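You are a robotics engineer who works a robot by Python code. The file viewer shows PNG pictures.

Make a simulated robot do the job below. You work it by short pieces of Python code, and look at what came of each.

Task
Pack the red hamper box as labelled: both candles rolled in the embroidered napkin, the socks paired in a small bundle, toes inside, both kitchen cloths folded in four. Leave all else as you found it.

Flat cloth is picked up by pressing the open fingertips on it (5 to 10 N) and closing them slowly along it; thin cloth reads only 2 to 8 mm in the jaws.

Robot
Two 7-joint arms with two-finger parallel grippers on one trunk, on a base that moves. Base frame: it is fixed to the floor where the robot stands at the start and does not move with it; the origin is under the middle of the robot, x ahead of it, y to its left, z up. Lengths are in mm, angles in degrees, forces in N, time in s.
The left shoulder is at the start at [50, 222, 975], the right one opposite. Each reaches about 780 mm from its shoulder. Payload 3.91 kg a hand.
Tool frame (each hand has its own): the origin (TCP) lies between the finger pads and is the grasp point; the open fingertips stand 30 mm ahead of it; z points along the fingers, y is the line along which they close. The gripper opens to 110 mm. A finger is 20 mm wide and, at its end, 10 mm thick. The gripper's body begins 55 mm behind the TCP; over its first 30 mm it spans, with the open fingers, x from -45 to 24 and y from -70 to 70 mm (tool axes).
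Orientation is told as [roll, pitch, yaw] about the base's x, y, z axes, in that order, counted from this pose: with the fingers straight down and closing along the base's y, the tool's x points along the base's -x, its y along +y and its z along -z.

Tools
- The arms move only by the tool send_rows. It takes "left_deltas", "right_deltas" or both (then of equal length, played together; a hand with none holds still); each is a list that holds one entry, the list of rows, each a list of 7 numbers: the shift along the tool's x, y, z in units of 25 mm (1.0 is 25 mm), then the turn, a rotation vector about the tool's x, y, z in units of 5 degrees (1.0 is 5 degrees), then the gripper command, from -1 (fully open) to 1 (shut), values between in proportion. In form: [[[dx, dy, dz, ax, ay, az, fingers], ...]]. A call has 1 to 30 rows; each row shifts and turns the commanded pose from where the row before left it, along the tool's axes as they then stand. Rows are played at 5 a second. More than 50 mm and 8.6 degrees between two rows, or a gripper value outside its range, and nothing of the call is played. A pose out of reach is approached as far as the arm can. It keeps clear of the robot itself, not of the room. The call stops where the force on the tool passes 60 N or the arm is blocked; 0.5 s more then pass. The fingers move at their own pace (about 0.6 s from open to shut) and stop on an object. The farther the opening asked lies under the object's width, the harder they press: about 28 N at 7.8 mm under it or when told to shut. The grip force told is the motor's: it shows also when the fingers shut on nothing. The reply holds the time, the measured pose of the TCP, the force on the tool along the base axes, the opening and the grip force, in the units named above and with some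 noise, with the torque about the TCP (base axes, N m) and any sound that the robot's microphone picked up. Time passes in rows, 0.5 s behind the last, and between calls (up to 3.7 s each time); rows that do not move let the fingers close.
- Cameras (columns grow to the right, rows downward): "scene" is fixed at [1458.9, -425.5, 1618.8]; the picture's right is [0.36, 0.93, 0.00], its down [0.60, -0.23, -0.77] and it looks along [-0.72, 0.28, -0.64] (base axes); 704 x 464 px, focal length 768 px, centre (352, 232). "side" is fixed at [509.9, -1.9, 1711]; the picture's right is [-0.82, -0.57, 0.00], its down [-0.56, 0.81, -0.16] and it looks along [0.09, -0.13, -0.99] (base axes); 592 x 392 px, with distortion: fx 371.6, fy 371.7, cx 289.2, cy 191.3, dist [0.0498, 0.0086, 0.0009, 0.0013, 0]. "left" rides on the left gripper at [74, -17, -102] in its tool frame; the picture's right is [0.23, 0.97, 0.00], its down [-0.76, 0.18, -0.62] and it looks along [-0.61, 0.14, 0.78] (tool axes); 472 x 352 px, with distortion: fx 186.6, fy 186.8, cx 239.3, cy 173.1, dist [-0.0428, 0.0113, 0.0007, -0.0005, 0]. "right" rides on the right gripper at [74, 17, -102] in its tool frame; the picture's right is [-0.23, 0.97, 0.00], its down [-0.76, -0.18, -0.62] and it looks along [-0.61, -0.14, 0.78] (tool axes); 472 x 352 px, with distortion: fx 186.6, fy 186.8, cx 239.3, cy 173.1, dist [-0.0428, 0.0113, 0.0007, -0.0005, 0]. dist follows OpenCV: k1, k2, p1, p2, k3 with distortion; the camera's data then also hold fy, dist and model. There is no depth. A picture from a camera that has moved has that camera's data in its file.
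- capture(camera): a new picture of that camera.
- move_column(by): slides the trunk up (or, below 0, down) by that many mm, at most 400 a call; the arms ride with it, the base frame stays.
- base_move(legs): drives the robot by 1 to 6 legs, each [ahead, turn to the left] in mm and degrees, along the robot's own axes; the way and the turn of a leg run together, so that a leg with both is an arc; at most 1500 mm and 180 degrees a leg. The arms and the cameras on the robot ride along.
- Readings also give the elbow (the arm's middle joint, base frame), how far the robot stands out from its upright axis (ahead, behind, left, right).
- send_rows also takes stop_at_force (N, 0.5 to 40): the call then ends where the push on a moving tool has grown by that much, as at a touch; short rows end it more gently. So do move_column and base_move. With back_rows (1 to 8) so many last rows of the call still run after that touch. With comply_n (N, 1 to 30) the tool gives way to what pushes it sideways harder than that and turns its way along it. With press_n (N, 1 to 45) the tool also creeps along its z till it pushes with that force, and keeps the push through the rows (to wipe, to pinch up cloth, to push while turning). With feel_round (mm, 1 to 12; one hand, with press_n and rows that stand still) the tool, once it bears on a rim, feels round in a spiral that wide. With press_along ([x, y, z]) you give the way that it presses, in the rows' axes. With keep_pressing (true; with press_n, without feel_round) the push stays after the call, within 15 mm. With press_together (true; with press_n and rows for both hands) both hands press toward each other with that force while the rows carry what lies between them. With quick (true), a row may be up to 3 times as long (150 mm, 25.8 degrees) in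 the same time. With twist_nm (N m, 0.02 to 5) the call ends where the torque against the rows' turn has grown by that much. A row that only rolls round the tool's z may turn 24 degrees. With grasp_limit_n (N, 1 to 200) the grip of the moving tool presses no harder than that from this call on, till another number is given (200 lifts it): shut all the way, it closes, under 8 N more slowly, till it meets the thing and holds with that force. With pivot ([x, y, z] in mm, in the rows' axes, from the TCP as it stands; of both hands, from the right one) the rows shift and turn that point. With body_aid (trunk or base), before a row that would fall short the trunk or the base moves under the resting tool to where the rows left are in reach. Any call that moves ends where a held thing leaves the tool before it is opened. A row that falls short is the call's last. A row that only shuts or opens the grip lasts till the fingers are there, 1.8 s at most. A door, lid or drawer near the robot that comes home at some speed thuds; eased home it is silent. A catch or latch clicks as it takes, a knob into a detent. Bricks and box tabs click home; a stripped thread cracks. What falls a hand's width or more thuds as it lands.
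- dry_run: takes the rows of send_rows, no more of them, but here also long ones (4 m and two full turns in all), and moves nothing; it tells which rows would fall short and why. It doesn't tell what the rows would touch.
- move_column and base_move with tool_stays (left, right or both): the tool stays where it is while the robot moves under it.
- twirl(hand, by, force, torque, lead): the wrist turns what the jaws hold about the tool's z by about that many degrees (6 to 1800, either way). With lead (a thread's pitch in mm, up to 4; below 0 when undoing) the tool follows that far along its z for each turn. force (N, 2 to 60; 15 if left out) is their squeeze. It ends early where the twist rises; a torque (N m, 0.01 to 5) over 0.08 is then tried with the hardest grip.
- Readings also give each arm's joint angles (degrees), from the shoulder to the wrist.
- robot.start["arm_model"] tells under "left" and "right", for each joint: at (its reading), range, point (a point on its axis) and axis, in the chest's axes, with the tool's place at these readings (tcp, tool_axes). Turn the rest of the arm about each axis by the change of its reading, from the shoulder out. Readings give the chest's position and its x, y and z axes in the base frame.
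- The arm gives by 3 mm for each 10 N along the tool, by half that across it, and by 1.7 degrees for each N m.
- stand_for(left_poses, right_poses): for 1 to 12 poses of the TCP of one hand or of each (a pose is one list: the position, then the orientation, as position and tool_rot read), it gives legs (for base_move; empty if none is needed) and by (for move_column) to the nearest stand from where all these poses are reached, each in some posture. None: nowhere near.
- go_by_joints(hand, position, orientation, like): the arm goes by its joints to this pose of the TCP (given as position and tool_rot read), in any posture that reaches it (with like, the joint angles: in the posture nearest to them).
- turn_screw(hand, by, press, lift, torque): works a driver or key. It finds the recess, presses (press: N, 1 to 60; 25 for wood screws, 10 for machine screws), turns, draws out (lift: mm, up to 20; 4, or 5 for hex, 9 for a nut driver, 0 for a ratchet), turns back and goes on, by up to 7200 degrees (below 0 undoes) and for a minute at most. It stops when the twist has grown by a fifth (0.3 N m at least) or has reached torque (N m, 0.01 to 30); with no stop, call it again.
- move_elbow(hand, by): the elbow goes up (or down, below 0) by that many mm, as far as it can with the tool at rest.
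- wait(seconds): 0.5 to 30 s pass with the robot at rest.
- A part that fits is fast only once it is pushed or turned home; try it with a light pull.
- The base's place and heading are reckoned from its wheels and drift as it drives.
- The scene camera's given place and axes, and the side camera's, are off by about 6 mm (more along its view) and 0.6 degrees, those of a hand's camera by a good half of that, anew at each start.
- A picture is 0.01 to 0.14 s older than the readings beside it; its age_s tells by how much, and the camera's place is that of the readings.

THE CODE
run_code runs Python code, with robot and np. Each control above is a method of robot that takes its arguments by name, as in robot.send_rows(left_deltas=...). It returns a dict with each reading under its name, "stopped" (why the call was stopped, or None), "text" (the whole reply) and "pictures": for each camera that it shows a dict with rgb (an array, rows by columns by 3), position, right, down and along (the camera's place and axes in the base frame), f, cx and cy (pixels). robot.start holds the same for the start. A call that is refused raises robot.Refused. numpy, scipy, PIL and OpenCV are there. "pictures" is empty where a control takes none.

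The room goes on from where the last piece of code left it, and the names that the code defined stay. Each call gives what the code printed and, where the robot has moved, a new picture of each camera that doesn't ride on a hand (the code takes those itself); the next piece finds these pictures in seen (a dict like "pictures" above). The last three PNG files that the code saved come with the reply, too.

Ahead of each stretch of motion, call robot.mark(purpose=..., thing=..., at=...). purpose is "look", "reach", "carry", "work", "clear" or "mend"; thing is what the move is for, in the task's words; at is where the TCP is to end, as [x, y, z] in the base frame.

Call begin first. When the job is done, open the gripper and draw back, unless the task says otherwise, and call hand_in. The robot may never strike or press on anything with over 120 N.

Request:
begin()

```text
The code runs in /workdir/runs/start0.
time_s: 0.0
left_position: [339.4, 40.0, 1023.7]
left_tool_rot: [-0.1, 0.0, 0.0]
left_force: [0.0, 0.0, 0.0]
left_ft_torque: [0.0, 0.0, 0.0]
left_gripper_width: 110.0
left_gripper_force: 0.1
left_joint angles: [132.2, 21.7, -93.2, 97.3, -49.4, 97.2, -102.9]
left_elbow: [261.0, 314.0, 1165.0]
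right_position: [391.7, -286.6, 964.7]
right_tool_rot: [0.0, 0.0, -0.1]
right_force: [0.0, 0.0, 0.0]
right_ft_torque: [0.0, 0.0, 0.0]
right_gripper_width: 110.0
right_gripper_force: 0.1
right_joint angles: [-24.1, 130.5, 38.4, 104.2, -52.9, 87.8, -144.6]
right_elbow: [147.0, -440.0, 1154.0]
trunk travel left (down, up): [-217.0, 266.0]
robot x, y, heading: [0.4, -1.1, -0.0]
stands out: [440.0, 290.0, 370.0, 520.0]
chest position: [-0.0, -0.0, 974.9]
chest axes: [[1.0, 0.0, 0.0], [0.0, 1.0, 0.0], [0.0, 0.0, 1.0]]
at 0 s; pictures: scene, side
```

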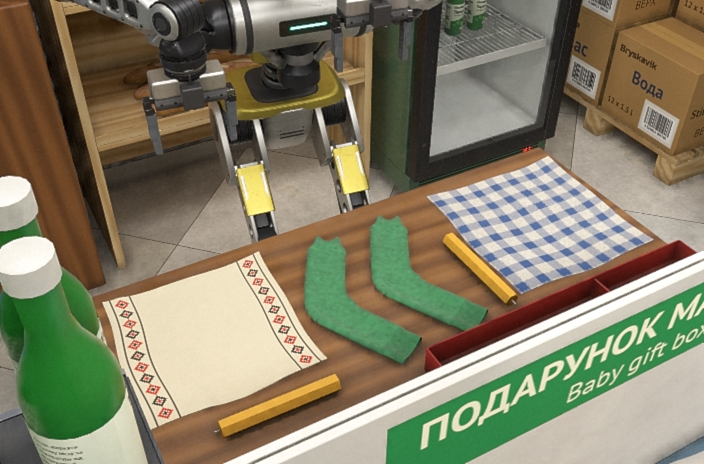

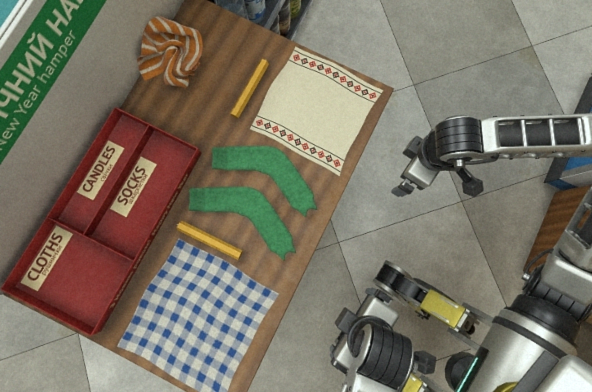

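```python
import numpy as np, cv2
from PIL import Image
print(robot.start.keys())
for k,v in robot.start.items():
    if k not in ('pictures','text'): print(k, v)
P=robot.start['pictures']
for c in P:
    print(c,{k:v for k,v in P[c].items() if k!='rgb'})
    im=Image.fromarray(P[c]['rgb']); im.resize((im.width*3,im.height*3),Image.LANCZOS).save(f'{c}0.png')
```

```text
dict_keys(['stopped', 'text', 'time_s', 'left_position', 'left_tool_rot', 'left_force', 'left_ft_torque', 'left_gripper_width', 'left_gripper_force', 'left_joint angles', 'left_elbow', 'right_position', 'right_tool_rot', 'right_force', 'right_ft_torque', 'right_gripper_width', 'right_gripper_force', 'right_joint angles', 'right_elbow', 'trunk travel left (down, up)', 'robot x, y, heading', 'stands out', 'chest position', 'chest axes', 'pictures', 'arm_model'])
stopped None
time_s 0.0
left_position [339.4, 40.0, 1023.7]
left_tool_rot [-0.1, 0.0, 0.0]
left_force [0.0, 0.0, 0.0]
left_ft_torque [0.0, 0.0, 0.0]
left_gripper_width 110.0
left_gripper_force 0.1
left_joint angles [132.2, 21.7, -93.2, 97.3, -49.4, 97.2, -102.9]
left_elbow [261.0, 314.0, 1165.0]
right_position [391.7, -286.6, 964.7]
right_tool_rot [0.0, 0.0, -0.1]
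right_force [0.0, 0.0, 0.0]
right_ft_torque [0.0, 0.0, 0.0]
right_gripper_width 110.0
right_gripper_force 0.1
right_joint angles [-24.1, 130.5, 38.4, 104.2, -52.9, 87.8, -144.6]
right_elbow [147.0, -440.0, 1154.0]
trunk travel left (down, up) [-217.0, 266.0]
robot x, y, heading [0.4, -1.1, -0.0]
stands out [440.0, 290.0, 370.0, 520.0]
chest position [-0.0, -0.0, 974.9]
chest axes [[1.0, 0.0, 0.0], [0.0, 1.0, 0.0], [0.0, 0.0, 1.0]]
arm_model {'left': {'at': [132.16, 21.69, -93.21, 97.26, -49.43, 97.17, -102.87], 'range': [[-66.0, 170.0], [-23.0, 147.0], [-147.0, 147.0], [2.0, 144.0], [-164.0, 164.0], [-115.0, 115.0], [-172.0, 172.0]], 'point': [[50.0, 157.8, 0.0], [50.0, 222.2, 0.0], [111.5, 255.2, 55.7], [261.2, 313.7, 189.7], [296.1, 229.5, 214.2], [339.5, 40.2, 238.8], [339.5, 40.1, 183.8]], 'axis': [[0.0, -1.0, 0.0], [-0.6711, 0.0, 0.7413], [-0.6888, -0.3696, -0.6236], [0.6548, 0.052, -0.7541], [-0.2216, 0.967, -0.1257], [0.9747, 0.2233, -0.0008], [0.0006, 0.001, 1.0]], 'slides': [False, False, False, False, False, False, False], 'tcp': [339.4, 40.0, 48.8], 'tool_axes': [[-1.0, -0.0006, 0.0006], [-0.0006, 1.0, -0.001], [-0.0006, -0.001, -1.0]]}, 'right': {'at': [-24.09, 130.55, 38.39, 104.21, -52.94, 87.77, -144.59], 'range': [[-66.0, 170.0], [-23.0, 147.0], [-147.0, 147.0], [2.0, 144.0], [-164.0, 164.0], [-115.0, 115.0], [-172.0, 172.0]], 'point': [[50.0, -157.8, 0.0], [50.0, -222.2, 0.0], [73.7, -290.1, 53.0], [147.1, -440.3, 178.8], [231.9, -399.8, 187.3], [391.5, -286.6, 179.8], [391.6, -286.6, 124.8]], 'axis': [[0.0, -1.0, 0.0], [-0.9129, 0.0, 0.4082], [0.2654, -0.7599, 0.5934], [-0.3237, 0.5095, 0.7972], [0.8152, 0.5779, -0.0383], [-0.5783, 0.8158, -0.0003], [0.0006, 0.0001, -1.0]], 'slides': [False, False, False, False, False, False, False], 'tcp': [391.7, -286.6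, -10.2], 'tool_axes': [[-1.0, 0.0015, -0.0006], [0.0015, 1.0, 0.0001], [0.0006, 0.0001, -1.0]]}}
scene {'position': array([1458.9, -425.5, 1618.8]), 'right': array([0.3622, 0.9321, 0.    ]), 'down': array([ 0.5967, -0.2318, -0.7683]), 'along': array([-0.7161,  0.2783, -0.6401]), 'f': 767.5, 'cx': 352.0, 'cy': 232.0, 'age_s': 0.083}
right {'position': array([ 318.1, -271.3, 1066.4]), 'right': array([ 2.292e-01,  9.734e-01, -1.000e-04]), 'down': array([ 0.7608, -0.179 ,  0.6239]), 'along': array([ 0.6073, -0.1431, -0.7815]), 'f': 186.6, 'cx': 239.3, 'cy': 173.1, 'fy': 186.8, 'dist': array([-0.0428,  0.0113,  0.0007, -0.0005,  0.    ]), 'model': 'radial', 'age_s': 0.048}
left {'position': array([ 266. ,   22.1, 1125.1]), 'right': array([-0.2271,  0.9739, -0.0015]), 'down': array([0.7618, 0.1786, 0.6227]), 'along': array([ 0.6067,  0.1402, -0.7824]), 'f': 186.6, 'cx': 239.3, 'cy': 173.1, 'fy': 186.8, 'dist': array([-0.0428,  0.0113,  0.0007, -0.0005,  0.    ]), 'model': 'radial', 'age_s': 0.038}
side {'position': array([ 509.9,   -1.9, 1711. ]), 'right': array([-0.8243, -0.5662,  0.    ]), 'down': array([-0.5587,  0.8133, -0.1625]), 'along': array([ 0.092 , -0.134 , -0.9867]), 'f': 371.6, 'cx': 289.2, 'cy': 191.3, 'fy': 371.7, 'dist': array([0.0498, 0.0086, 0.0009, 0.0013, 0.    ]), 'model': 'radial', 'age_s': 0.098}
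at 0 s; pictures: right0.png, left0.png, side0.png
```

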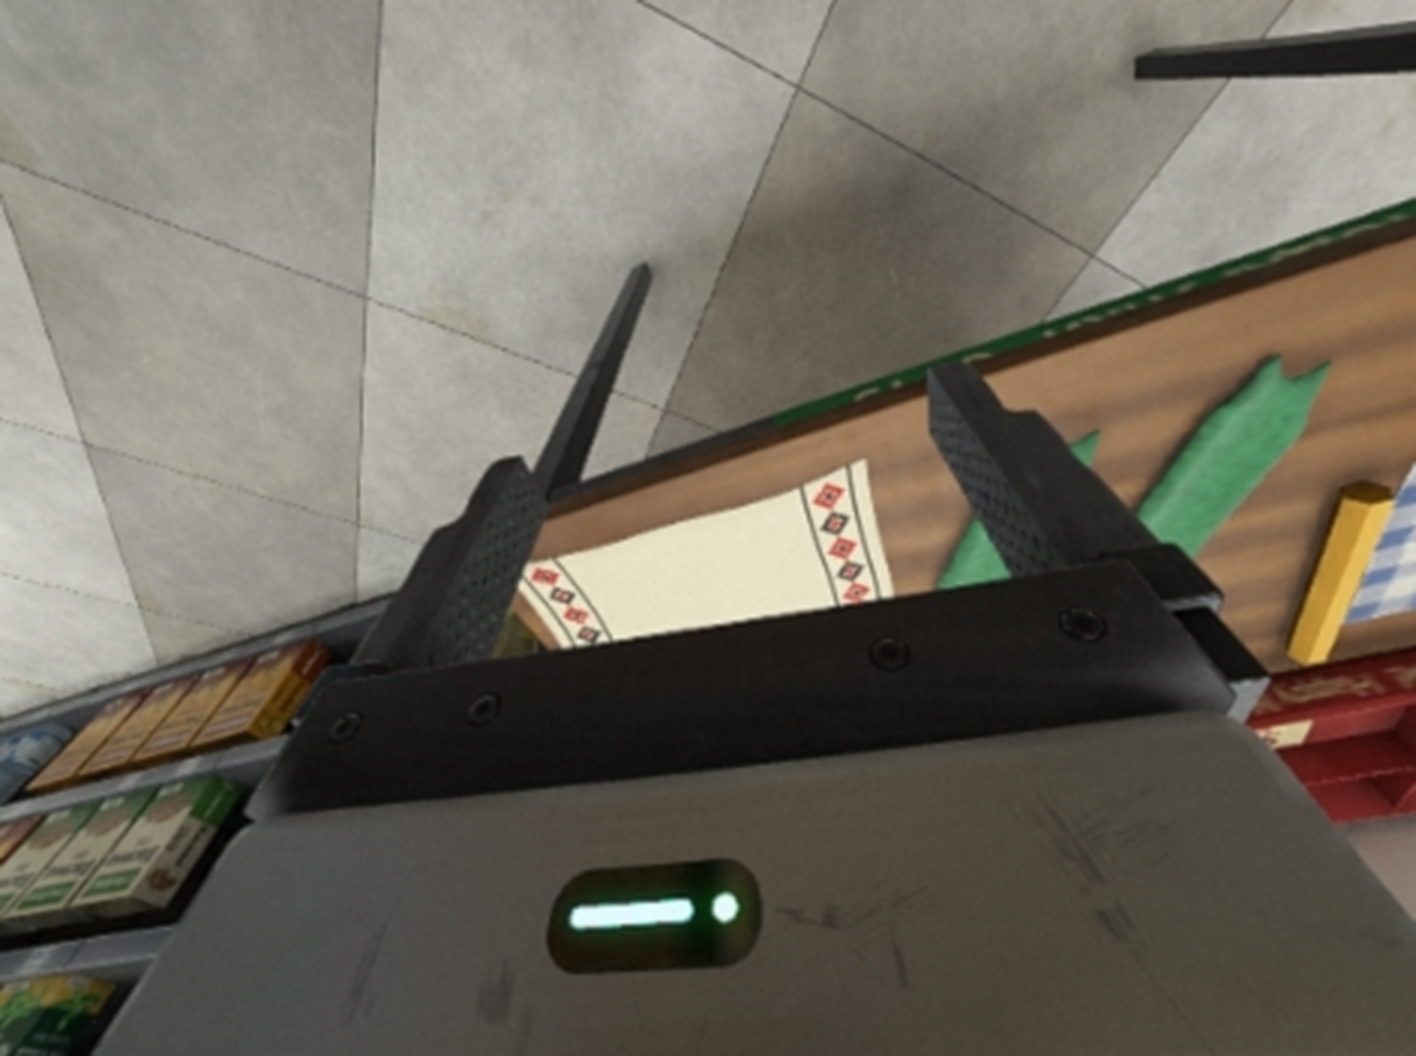

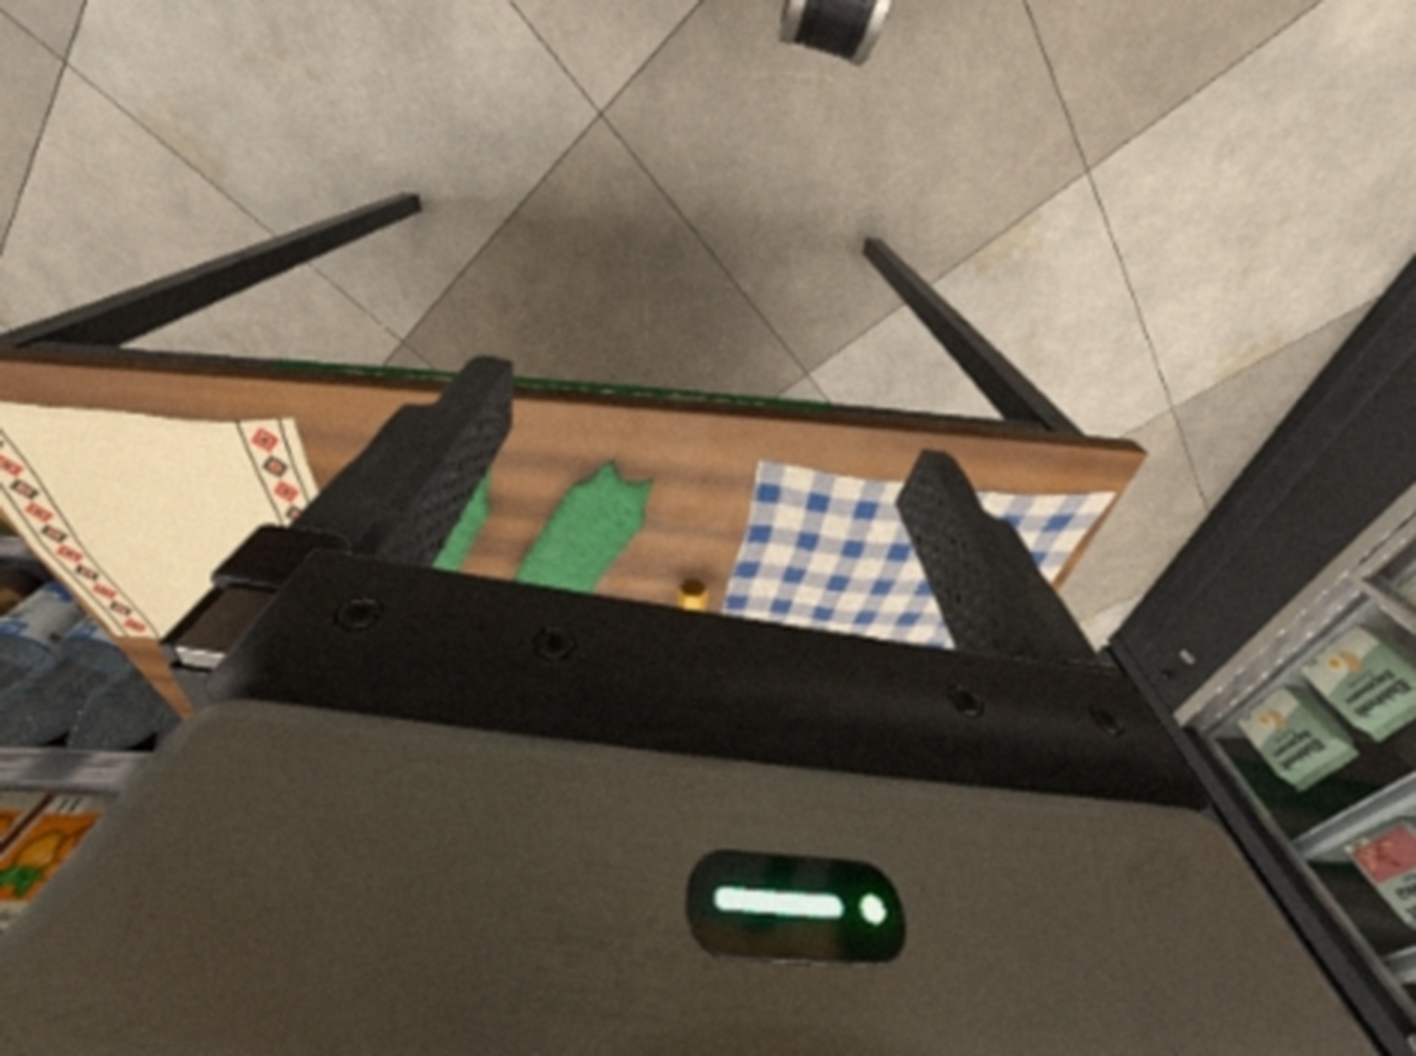

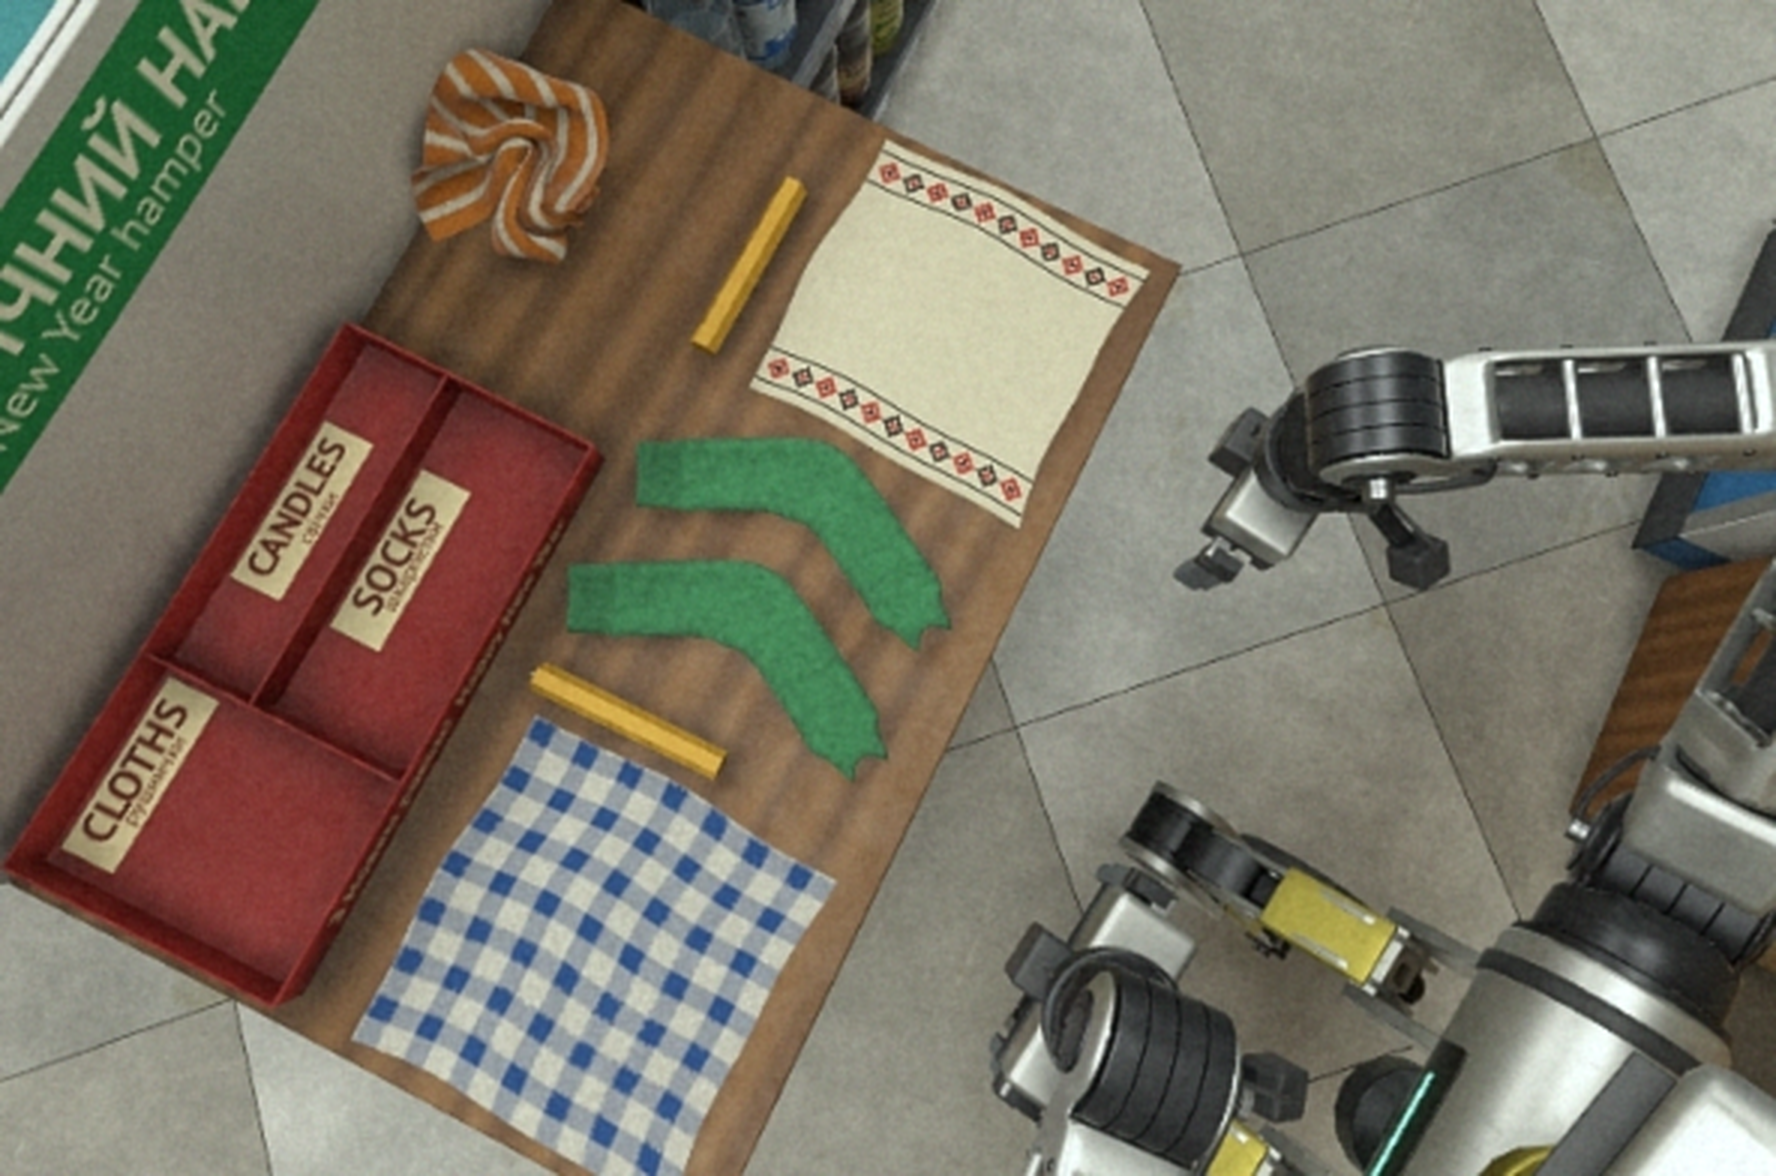

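View /workdir/runs/start0/scene0.png

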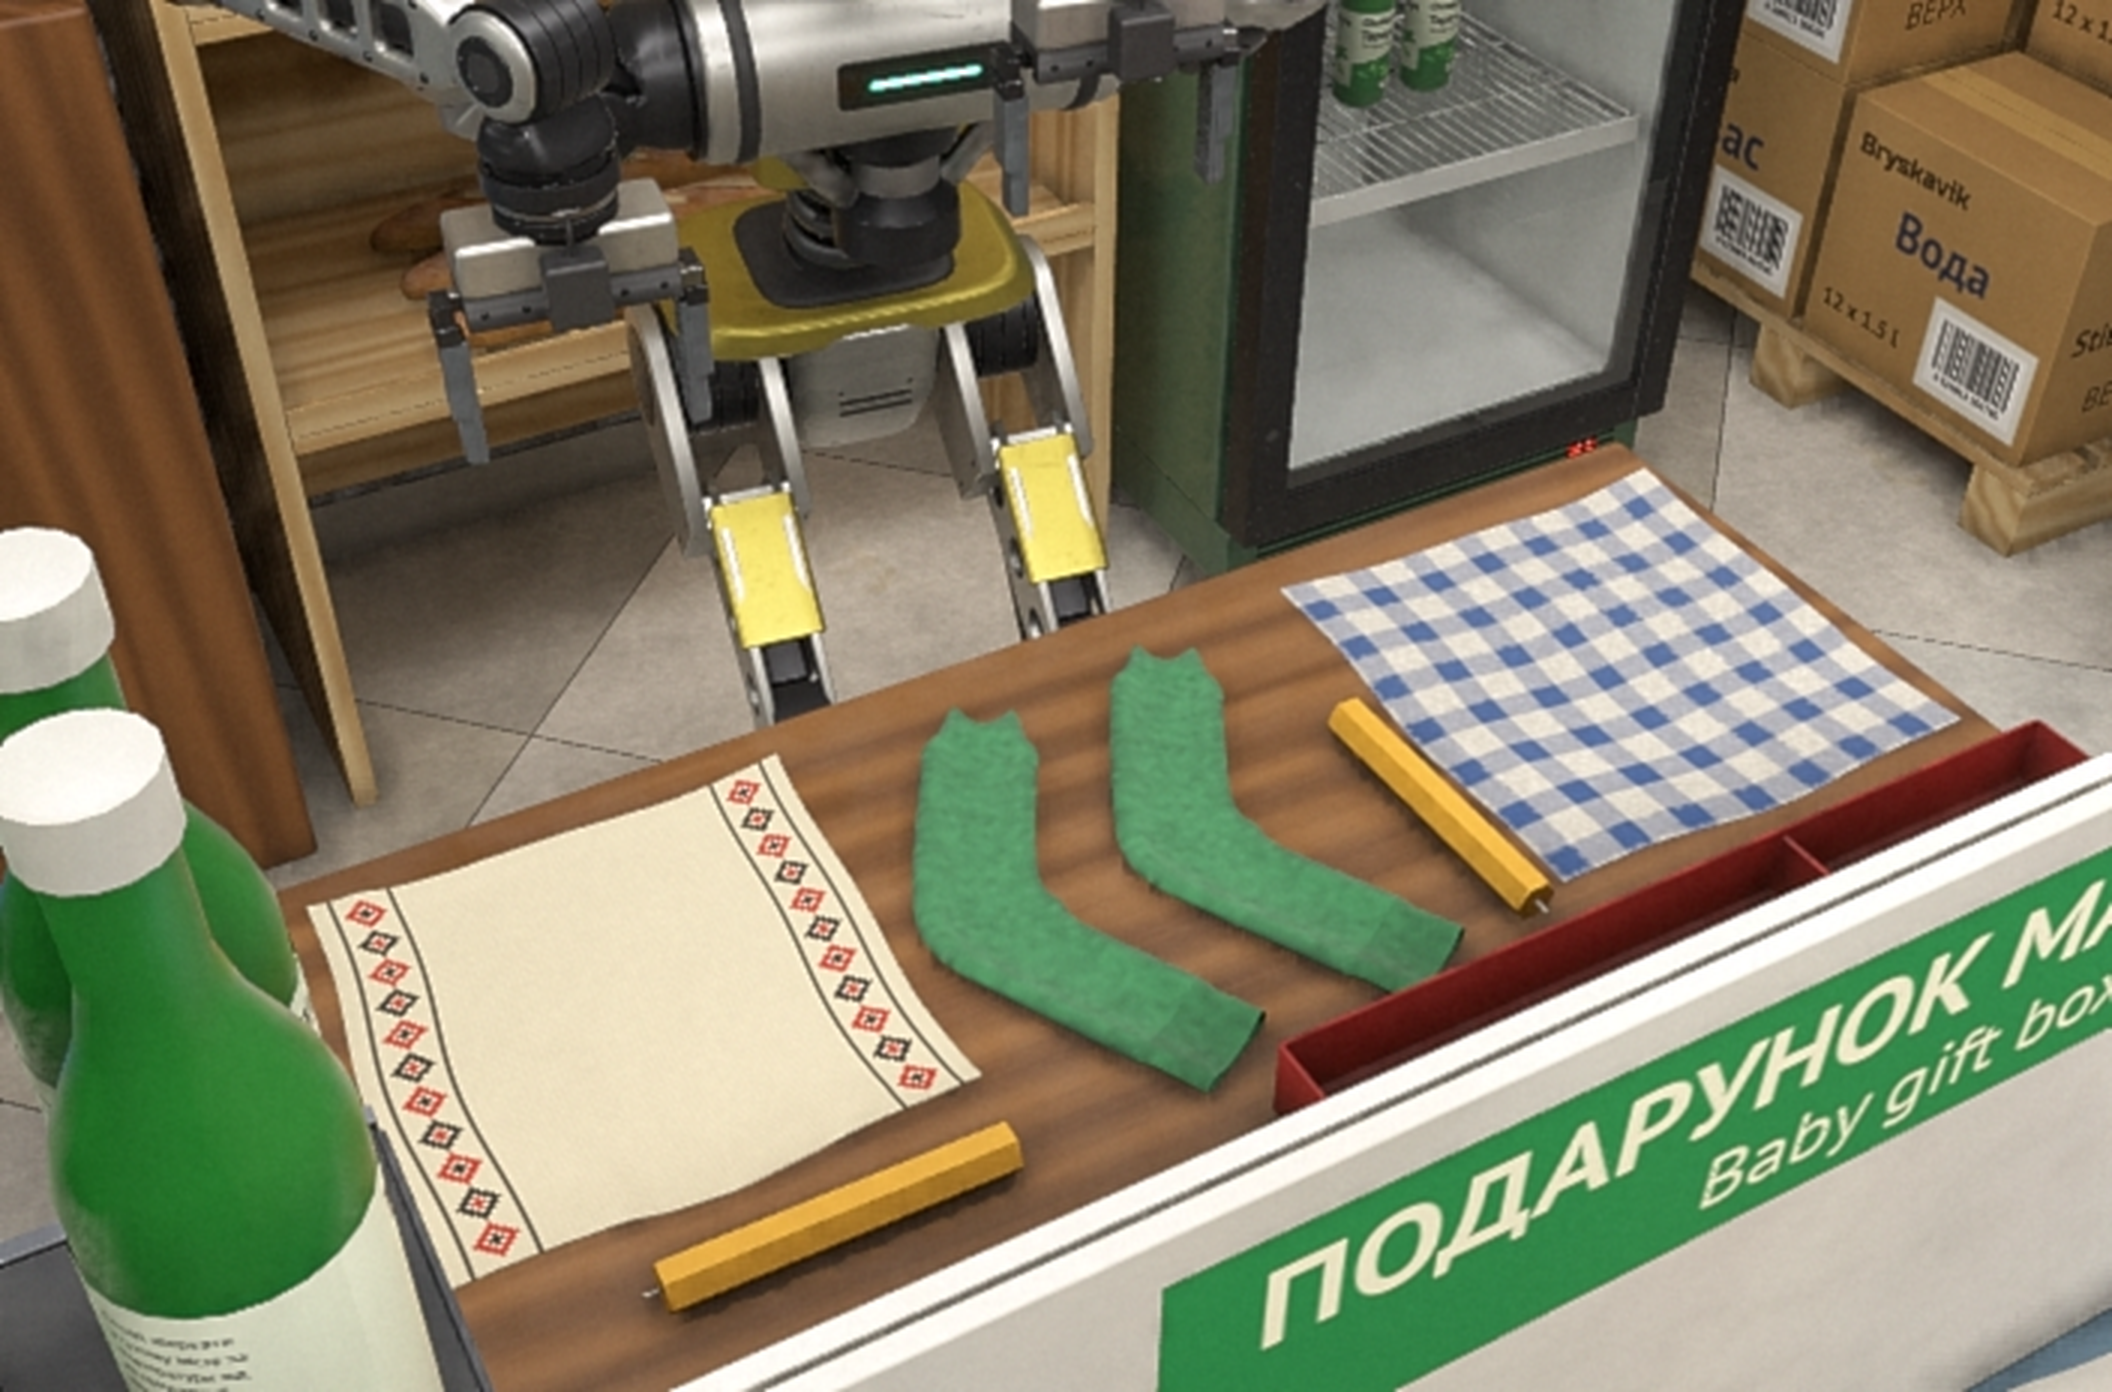

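```python
def ray(cam,u,v):
    f=cam['f']; fy=cam.get('fy',f)
    if 'dist' in cam:
        K=np.array([[f,0,cam['cx']],[0,fy,cam['cy']],[0,0,1.]])
        x,y=cv2.undistortPoints(np.array([[[u,v]]],float),K,np.array(cam['dist'],float))[0,0]
    else: x,y=(u-cam['cx'])/f,(v-cam['cy'])/fy
    d=np.array(cam['right'])*x+np.array(cam['down'])*y+np.array(cam['along'])
    return np.array(cam['position'],float), d/np.linalg.norm(d)
def proj(cam,p):
    p=np.atleast_2d(np.array(p,float))-np.array(cam['position'])
    z=p@np.array(cam['along']); x=p@np.array(cam['right'])/z; y=p@np.array(cam['down'])/z
    if 'dist' in cam:
        k1,k2,p1,p2,k3=cam['dist']; r2=x*x+y*y; g=1+k1*r2+k2*r2**2+k3*r2**3
        x,y=x*g+2*p1*x*y+p2*(r2+2*x*x), y*g+p1*(r2+2*y*y)+2*p2*x*y
    return np.stack([x*cam['f']+cam['cx'],y*cam.get('fy',cam['f'])+cam['cy']],-1)
def tri(*obs):
    A=np.zeros((3,3));b=np.zeros(3);R=[]
    for cam,u,v in obs:
        o,d=ray(cam,u,v);M=np.eye(3)-np.outer(d,d);A+=M;b+=M@o;R.append((o,d))
    p=np.linalg.solve(A,b)
    return p,[round(float(np.linalg.norm(np.cross(p-o,d))),1) for o,d in R]
def onz(cam,u,v,z):
    o,d=ray(cam,u,v); return o+d*(z-o[2])/d[2]
s3=lambda u,v,k=3:((u+.5)/k-.5,(v+.5)/k-.5)
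pairs={'nap NL':((777,755),(1020,527)),'nap NR':((307,907),(1149,270)),'nap FL':((980,1076),(751,385)),
'chk NR':((1282,590),(836,881)),'chk FR':((1562,882),(537,716)),'chk FL':((1959,718),(352,1040)),
'sockR cuff a':((1211,1092),(638,444)),'sockR cuff b':((1265,1014),(637,506)),'sockR toe a':((955,709),(950,627)),'sockR toe b':((1015,710),(918,651)),
'sockL toe a':((1137,646),(887,757)),'sockL toe b':((1195,648),(853,781)),'sockL cuff b':((1465,928),(568,630)),
'box NR top':((1281,1047),(601,452)),'box NL top':((2037,722),(281,1003)),'box div top':((1788,838),(404,780))}
for k,(a,b) in pairs.items():
    p,e=tri((P['scene'],*s3(*a)),(P['side'],*s3(*b)));print(k,p.round(1),e)
print('hand cams')
print(tri((P['left'],*s3(293,418)),(P['right'],*s3(865,459)),(P['side'],*s3(1020,527))))
print(tri((P['left'],*s3(293,418)),(P['right'],*s3(865,459))))
print(tri((P['left'],*s3(759,461)),(P['scene'],*s3(1282,590))))
print(tri((P['left'],*s3(1115,492)),(P['scene'],*s3(1645,467))))
print(tri((P['left'],*s3(612,459)),(P['right'],*s3(1278,354))))
```

```text
nap NL [ 515.8 -228.9  786.9] [4.9, 4.9]
nap NR [ 548.1 -482.5  791.6] [3.3, 3.3]
nap FL [ 774.8 -202.7  788.7] [4.0, 4.0]
chk NR [478.6  96.  783.6] [4.0, 4.0]
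chk FR [756.3 125.7 781.8] [2.3, 2.3]
chk FL [721.8 403.2 780.3] [1.9, 1.9]
sockR cuff a [ 823.7 -105.6  789. ] [3.8, 3.8]
sockR cuff b [791.2 -61.9 791.9] [3.1, 3.1]
sockR toe a [ 517.  -125.3  788.7] [4.3, 4.3]
sockR toe b [527.8 -93.7 786.7] [4.5, 4.5]
sockL toe a [500.2  -7.8 787. ] [4.3, 4.3]
sockL toe b [512.1  23.8 785.1] [4.3, 4.3]
sockL cuff b [775.8  55.1 792.5] [3.6, 3.6]
box NR top [834.6 -78.2 820.5] [5.0, 5.0]
box NL top [774.4 397.4 819.8] [4.6, 4.6]
box div top [802.3 219.7 820.5] [4.8, 4.8]
hand cams
(array([ 513.37303844, -230.14170054,  781.20669907]), [2.5, 3.0, 4.8])
(array([ 512.46962477, -227.31242967,  781.54349634]), [1.0, 1.0])
(array([474.55854429, 101.38185737, 778.81768519]), [1.3, 1.3])
(array([438.42712976, 379.70779307, 776.70841188]), [0.9, 0.9])
(array([494.33928901,  -4.29086625, 783.65733156]), [0.7, 0.7])
at 0 s; pictures: none, as the robot has not moved
```

```python
from PIL import ImageDraw
def ortho(cam,z=780,xr=(400,1100),yr=(-560,480),s=1.5,grid=50,name=None,pts=None):
    # up = +x, left = +y
    H=int((xr[1]-xr[0])*s);W=int((yr[1]-yr[0])*s)
    X=xr[1]-(np.arange(H)+.5)/s;Y=yr[1]-(np.arange(W)+.5)/s
    XX,YY=np.meshgrid(X,Y,indexing='ij')
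    uv=proj(cam,np.stack([XX.ravel(),YY.ravel(),np.full(XX.size,z)],-1)).astype(np.float32)
    im=cv2.remap(cam['rgb'],uv[:,0].reshape(H,W),uv[:,1].reshape(H,W),cv2.INTER_CUBIC)
    I=Image.fromarray(im)
    if grid:
        d=ImageDraw.Draw(I,'RGBA')
        for x in range(int(np.ceil(xr[0]/grid))*grid,int(xr[1])+1,grid):
            v=(xr[1]-x)*s;d.line([(0,v),(W,v)],fill=(0,255,255,70));d.text((2,v-11),str(x),fill=(255,255,0,255))
        for y in range(int(np.ceil(yr[0]/grid))*grid,int(yr[1])+1,grid):
            u=(yr[1]-y)*s;d.line([(u,0),(u,H)],fill=(0,255,255,70));d.text((u+2,2),str(y),fill=(255,255,0,255))
        if pts is not None:
            for p in pts:
                u=(yr[1]-p[1])*s;v=(xr[1]-p[0])*s;d.ellipse([u-3,v-3,u+3,v+3],outline=(255,0,255,255),width=2)
    if name:I.save(name)
    return I
ortho(P['side'],name='o_side.png');ortho(P['scene'],name='o_scene.png')
```

```text
at 0 s; pictures: o_side.png, o_scene.png
```

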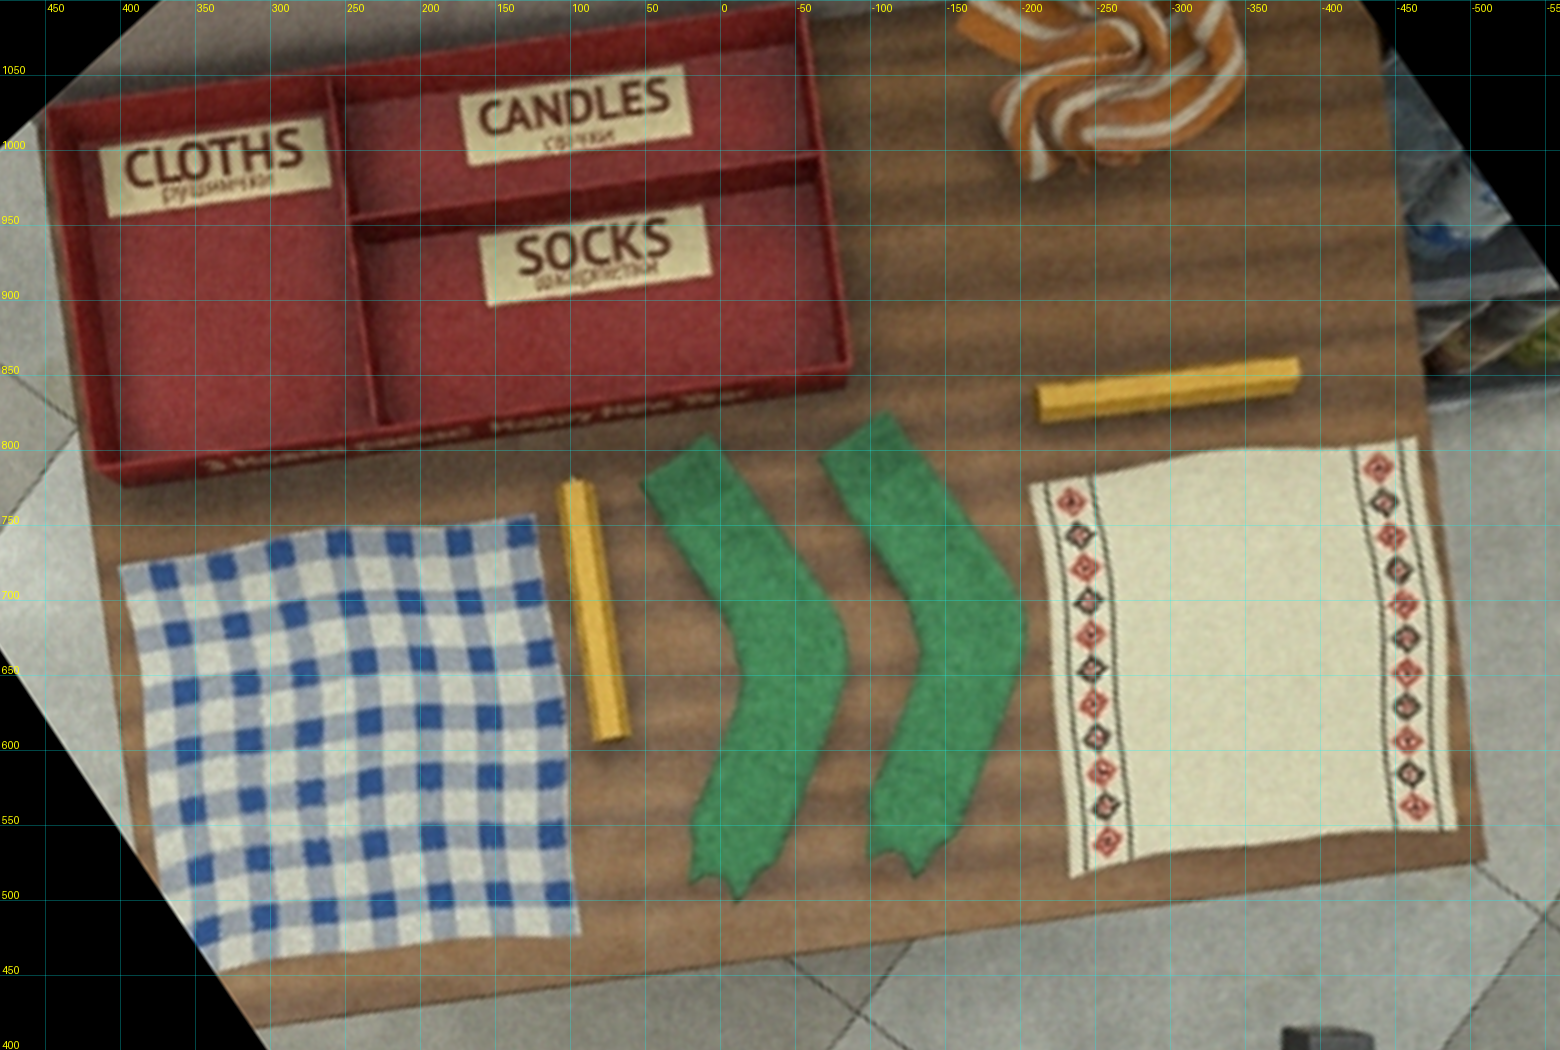

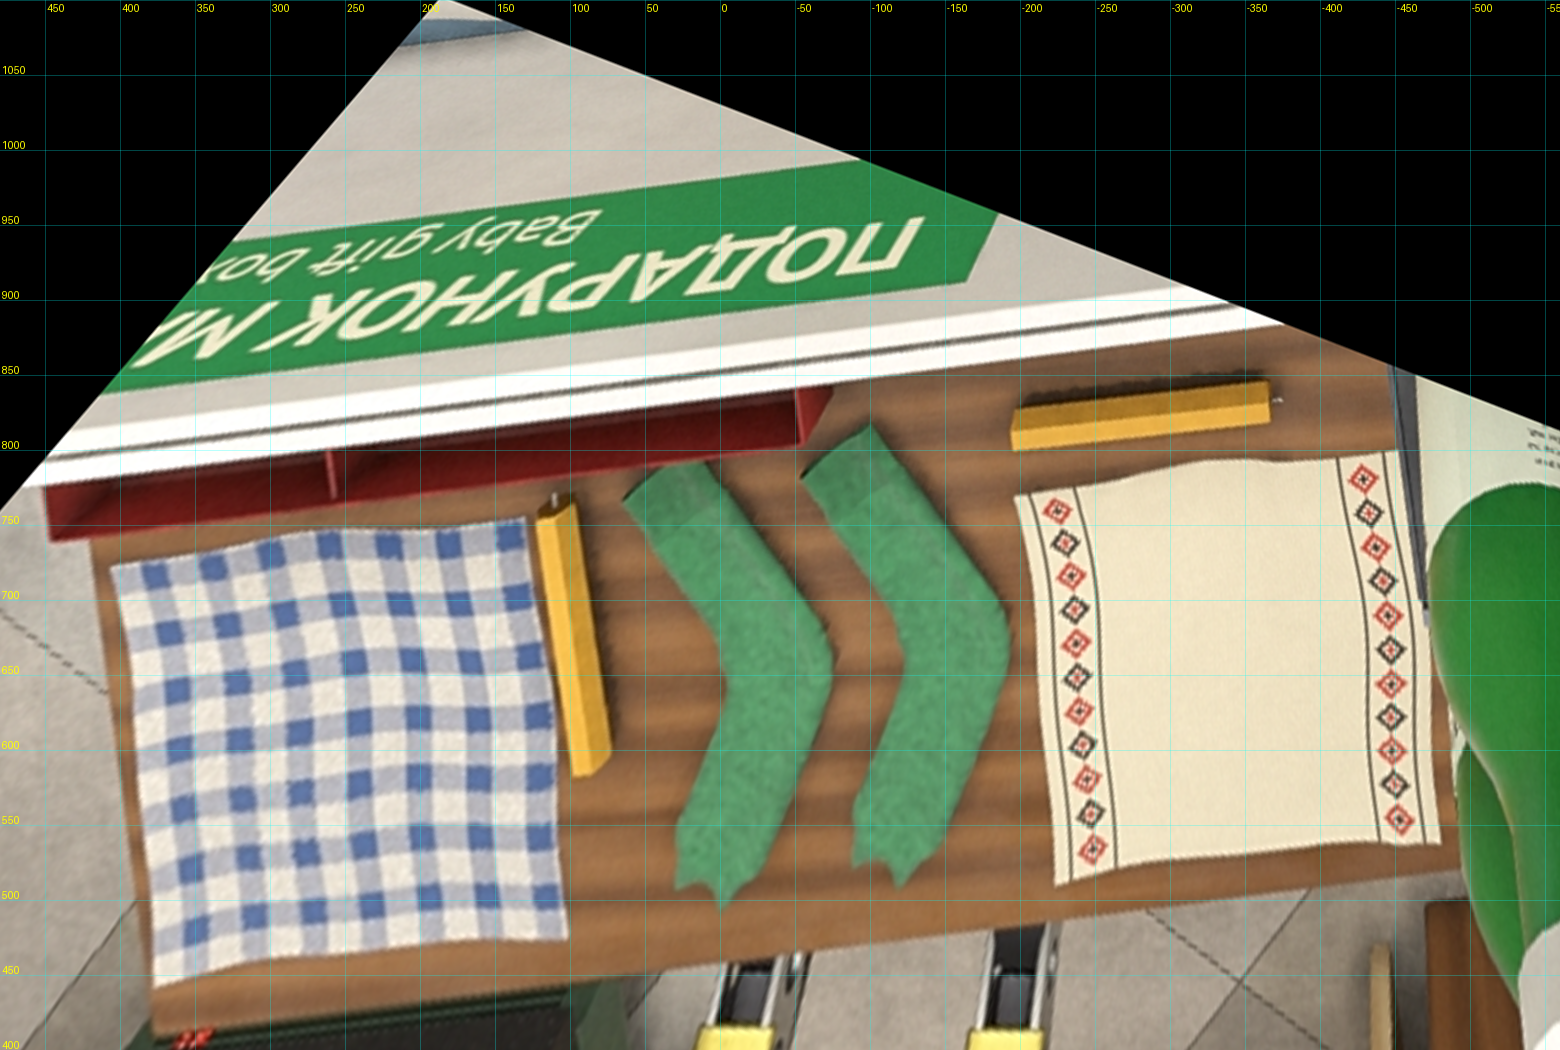

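```python
def ony(cam,u,v,y):
    o,d=ray(cam,u,v); return o+d*(y-o[1])/d[1]
S=P['scene'];D=P['side']
print('pelvis front',ony(S,*s3(885,325),0), ony(S,*s3(885,300),0))
print('waist front',ony(S,*s3(915,215),0),ony(S,*s3(915,260),0), 'chest led',ony(S,*s3(925,78),0))
print('led',tri((S,*s3(925,78)),(D,*s3(1402,1125))))
print('waist',tri((S,*s3(900,190)),(D,*s3(1375,1110))))
print('yellow R top',tri((S,*s3(750,500)),(D,*s3(1385,955))))
print('yellow R bot',tri((S,*s3(782,640)),(D,*s3(1277,897))))
for z in (60,100,150): print('wheel front',z,onz(D,*s3(1140,810),z))
print('table leg feet', onz(P['left'],*s3(415,203),0),onz(P['left'],*s3(870,245),0),onz(P['right'],*s3(645,268),0),onz(P['right'],*s3(1140,65),0))
print('table corner L',tri((P['left'],*s3(1145,452)),(S,*s3(1622,445))))
print('table corner R',onz(D,*s3(1180,266),778))
print('bottle caps', onz(S,*s3(85,765),1300), onz(S,*s3(85,765),1200),onz(S,*s3(85,765),1100))
print('board top', [onz(D,*s3(0,110),z).round() for z in (1000,1050,1100,1150)])
print('board top scene', [onz(S,*s3(1400,1075),z).round() for z in (1000,1050,1100,1150)])
print(robot.stand_for(left_poses=[[1010,200,830,0,-30,7.6]],right_poses=[[1030,0,830,0,-30,7.6]]))
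print(robot.stand_for(right_poses=[[1030,0,830,0,0,7.6]]))
ortho(D,xr=(700,1300),yr=(-700,200),name='o_side.png')
```

```text
pelvis front [  7.44643942   0.         726.77802029] [ 11.05135863   0.         750.08336786]
waist front [ 94.99081973   0.         861.66147414] [ 90.3959166    0.         824.58120397] chest led [129.44698557   0.         976.42942772]
led (array([125.27746897,  -2.9592365 , 976.08931223]), [4.2, 4.2])
waist (array([ 90.55449425,  -6.69557589, 879.26721007]), [1.8, 1.8])
yellow R top (array([  13.93278578, -123.2409961 ,  604.28425305]), [6.0, 6.0])
yellow R bot (array([  90.62562777, -122.60563971,  522.3379593 ]), [2.4, 2.4])
wheel front 60 [ 147.02296999 -164.58171486   60.        ]
wheel front 100 [ 155.8146606  -160.64030445  100.        ]
wheel front 150 [ 166.80427387 -155.71354143  150.        ]
table leg feet [ 552.41900894 -474.41560078    0.        ] [435.76500705 349.2826939    0.        ] [ 549.19816235 -462.85354474    0.        ] [434.52577524 356.46408465   0.        ]
table corner L (array([403.8082993 , 384.72240283, 770.7390121 ]), [1.3, 1.3])
table corner R [ 527.08607356 -511.38206411  778.        ]
bottle caps [1049.38883202 -484.19682625 1300.        ] [ 920.93488975 -502.60862872 1200.        ] [ 792.48094747 -521.02043118 1100.        ]
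board top [array([1232.,  -29., 1000.]), array([1182.,  -27., 1050.]), array([1131.,  -26., 1100.]), array([1080.,  -24., 1150.])]
board top scene [array([1003., -119., 1000.]), array([1040., -144., 1050.]), array([1077., -169., 1100.]), array([1114., -194., 1150.])]
{'stopped': None, 'text': 'legs: None\nby: None', 'legs': None, 'by': None, 'pictures': {}}
{'stopped': None, 'text': 'legs: [[0.0, 41.6], [903.1, 0.0], [0.0, -26.6]]\nby: -100.0', 'legs': [[0.0, 41.6], [903.1, 0.0], [0.0, -26.6]], 'by': -100.0, 'pictures': {}}
at 0 s; pictures: scene, side, o_side.png
```

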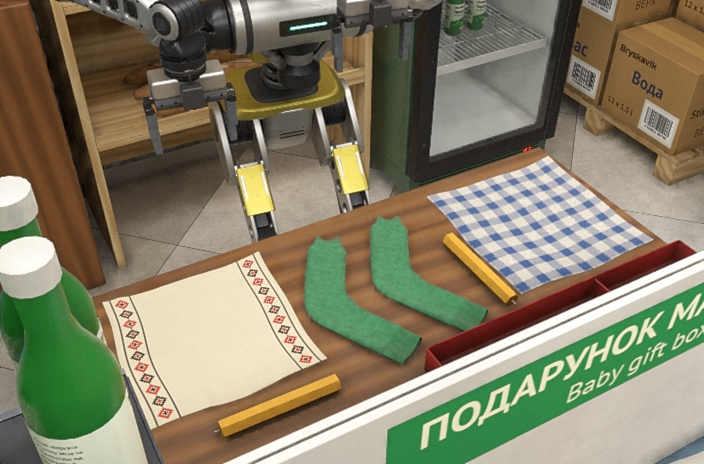

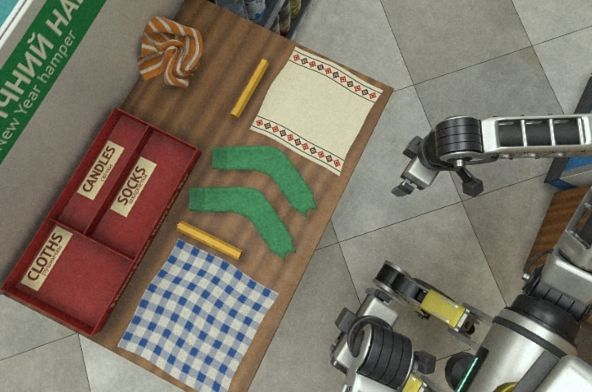

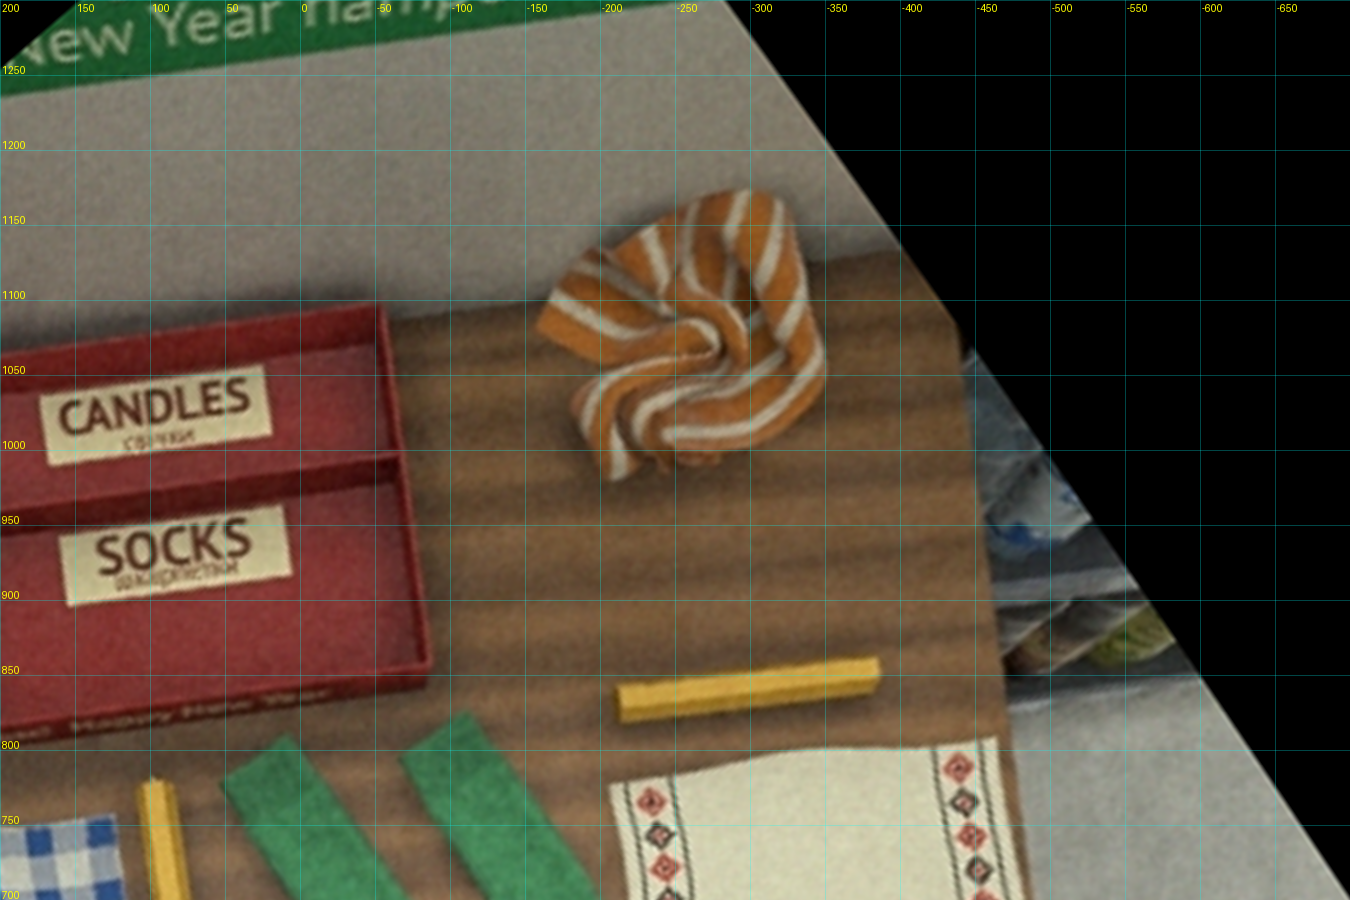

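```python
from scipy.spatial.transform import Rotation as Ro, Slerp
from scipy.optimize import least_squares
obs={ # 3x pixel coords
'napNL':dict(scene=(777,755),side=(1020,527),left=(293,418),right=(865,459)),
'napNR':dict(scene=(307,907),side=(1149,270)),
'napFL':dict(scene=(980,1076),side=(751,385)),
'chkNR':dict(scene=(1282,590),side=(836,881),left=(759,461)),
'chkFR':dict(scene=(1562,882),side=(537,716)),
'chkFL':dict(scene=(1959,718),side=(352,1040)),
'chkNL':dict(scene=(1645,467),left=(1115,492)),
'd1':dict(scene=(743,792),side=(1010,489),left=(264,440),right=(829,496)),
'd3':dict(scene=(773,845),side=(964,462),left=(287,492),right=(843,549)),
'e1':dict(scene=(365,913),side=(1118,286),right=(545,576)),
'e11':dict(scene=(495,1239),side=(890,173),left=(135,626)),
'd11':dict(scene=(917,1077),side=(779,368)),
'toeLa':dict(scene=(1137,646),side=(887,757),left=(612,459),right=(1278,354)),
'toeLb':dict(scene=(1195,648),side=(853,781),left=(653,480),right=(1331,361)),
'boxNR':dict(scene=(1281,1047),side=(601,452)),'boxNL':dict(scene=(2037,722),side=(281,1003)),'boxdiv':dict(scene=(1788,838),side=(404,780))}
flat=[k for k in obs if not k.startswith(('toe','box'))]
cams=['scene','side','left','right']
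def adj(cam,d):
    c=dict(cam);R=Ro.from_rotvec(np.radians(d[3:])).as_matrix()
    c['position']=np.array(cam['position'])+d[:3]
    for k in('right','down','along'):c[k]=R@np.array(cam[k])
    return c
keys=list(obs)
x0=np.concatenate([np.zeros(24),[780.]]+[tri(*[(P[c],*s3(*uv)) for c,uv in obs[k].items()])[0] for k in keys])
def res(x):
    r=[];C={c:adj(P[c],x[6*i:6*i+6]) for i,c in enumerate(cams)}
    for i,c in enumerate(cams):
        sg=np.array([4,4,4,.35,.35,.35])*(1 if i<2 else .5);r+=list(x[6*i:6*i+6]/sg)
    for j,k in enumerate(keys):
        p=x[25+3*j:28+3*j]
        for c,uv in obs[k].items(): r+=list((proj(C[c],p)[0]-s3(*uv))/.5)
        if k in flat:r.append((p[2]-x[24])/.5)
    return np.array(r)
sol=least_squares(res,x0);x=sol.x
print(sol.cost,x[:24].reshape(4,6).round(2),x[24])
CAL={c:x[6*i:6*i+6] for i,c in enumerate(cams)}
TH=np.radians(7.6);RT=Ro.from_euler('z',TH).as_matrix()
toT=lambda p:np.array(p,float)@RT
toB=lambda p:np.array(p,float)@RT.T
for j,k in enumerate(keys):print(k,toT(x[25+3*j:28+3*j]).round(1))
def camT(pic,name):
    c=adj(pic,CAL[name]) if name in('scene','side') else dict(pic)
    for k in('position','right','down','along'):c[k]=toT(c[k])
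    return c
ortho(camT(P['side'],'side'),z=x[24],xr=(420,1150),yr=(-620,380),name='o_side.png')
ortho(camT(P['scene'],'scene'),z=x[24],xr=(420,900),yr=(-620,380),name='o_scene.png')
```

```text
20.483798411011477 [[-0.21 -3.04 -1.86  0.4  -0.04  0.31]
 [-1.67  3.57  1.01  0.25  0.1   0.11]
 [ 0.75 -0.47  0.73  0.12  0.05  0.06]
 [-0.28  0.34 -0.52 -0.02  0.02 -0.06]] 781.6730614653595
napNL [ 478.  -292.5  781.5]
napNR [ 475.7 -550.1  781.8]
napFL [ 738.2 -299.1  781.9]
chkNR [482.3  36.4 781.6]
chkFR [762.5  29.  781.5]
chkFL [763.5 309.7 781.7]
chkNL [482.4 314.6 781.7]
d1 [ 497.9 -320.   781.5]
d3 [ 544.3 -321.9  781.5]
e1 [ 493.9 -525.   781.8]
e11 [ 720.3 -530.2  781.8]
d11 [ 724.2 -325.1  781.7]
toeLa [490.  -69.4 783. ]
toeLb [506.1 -39.5 781.7]
boxNR [ 814.5 -182.5  816.7]
boxNL [815.4 297.1 821.8]
boxdiv [820.3 117.8 820.2]
at 0 s; pictures: o_side.png, o_scene.png
```

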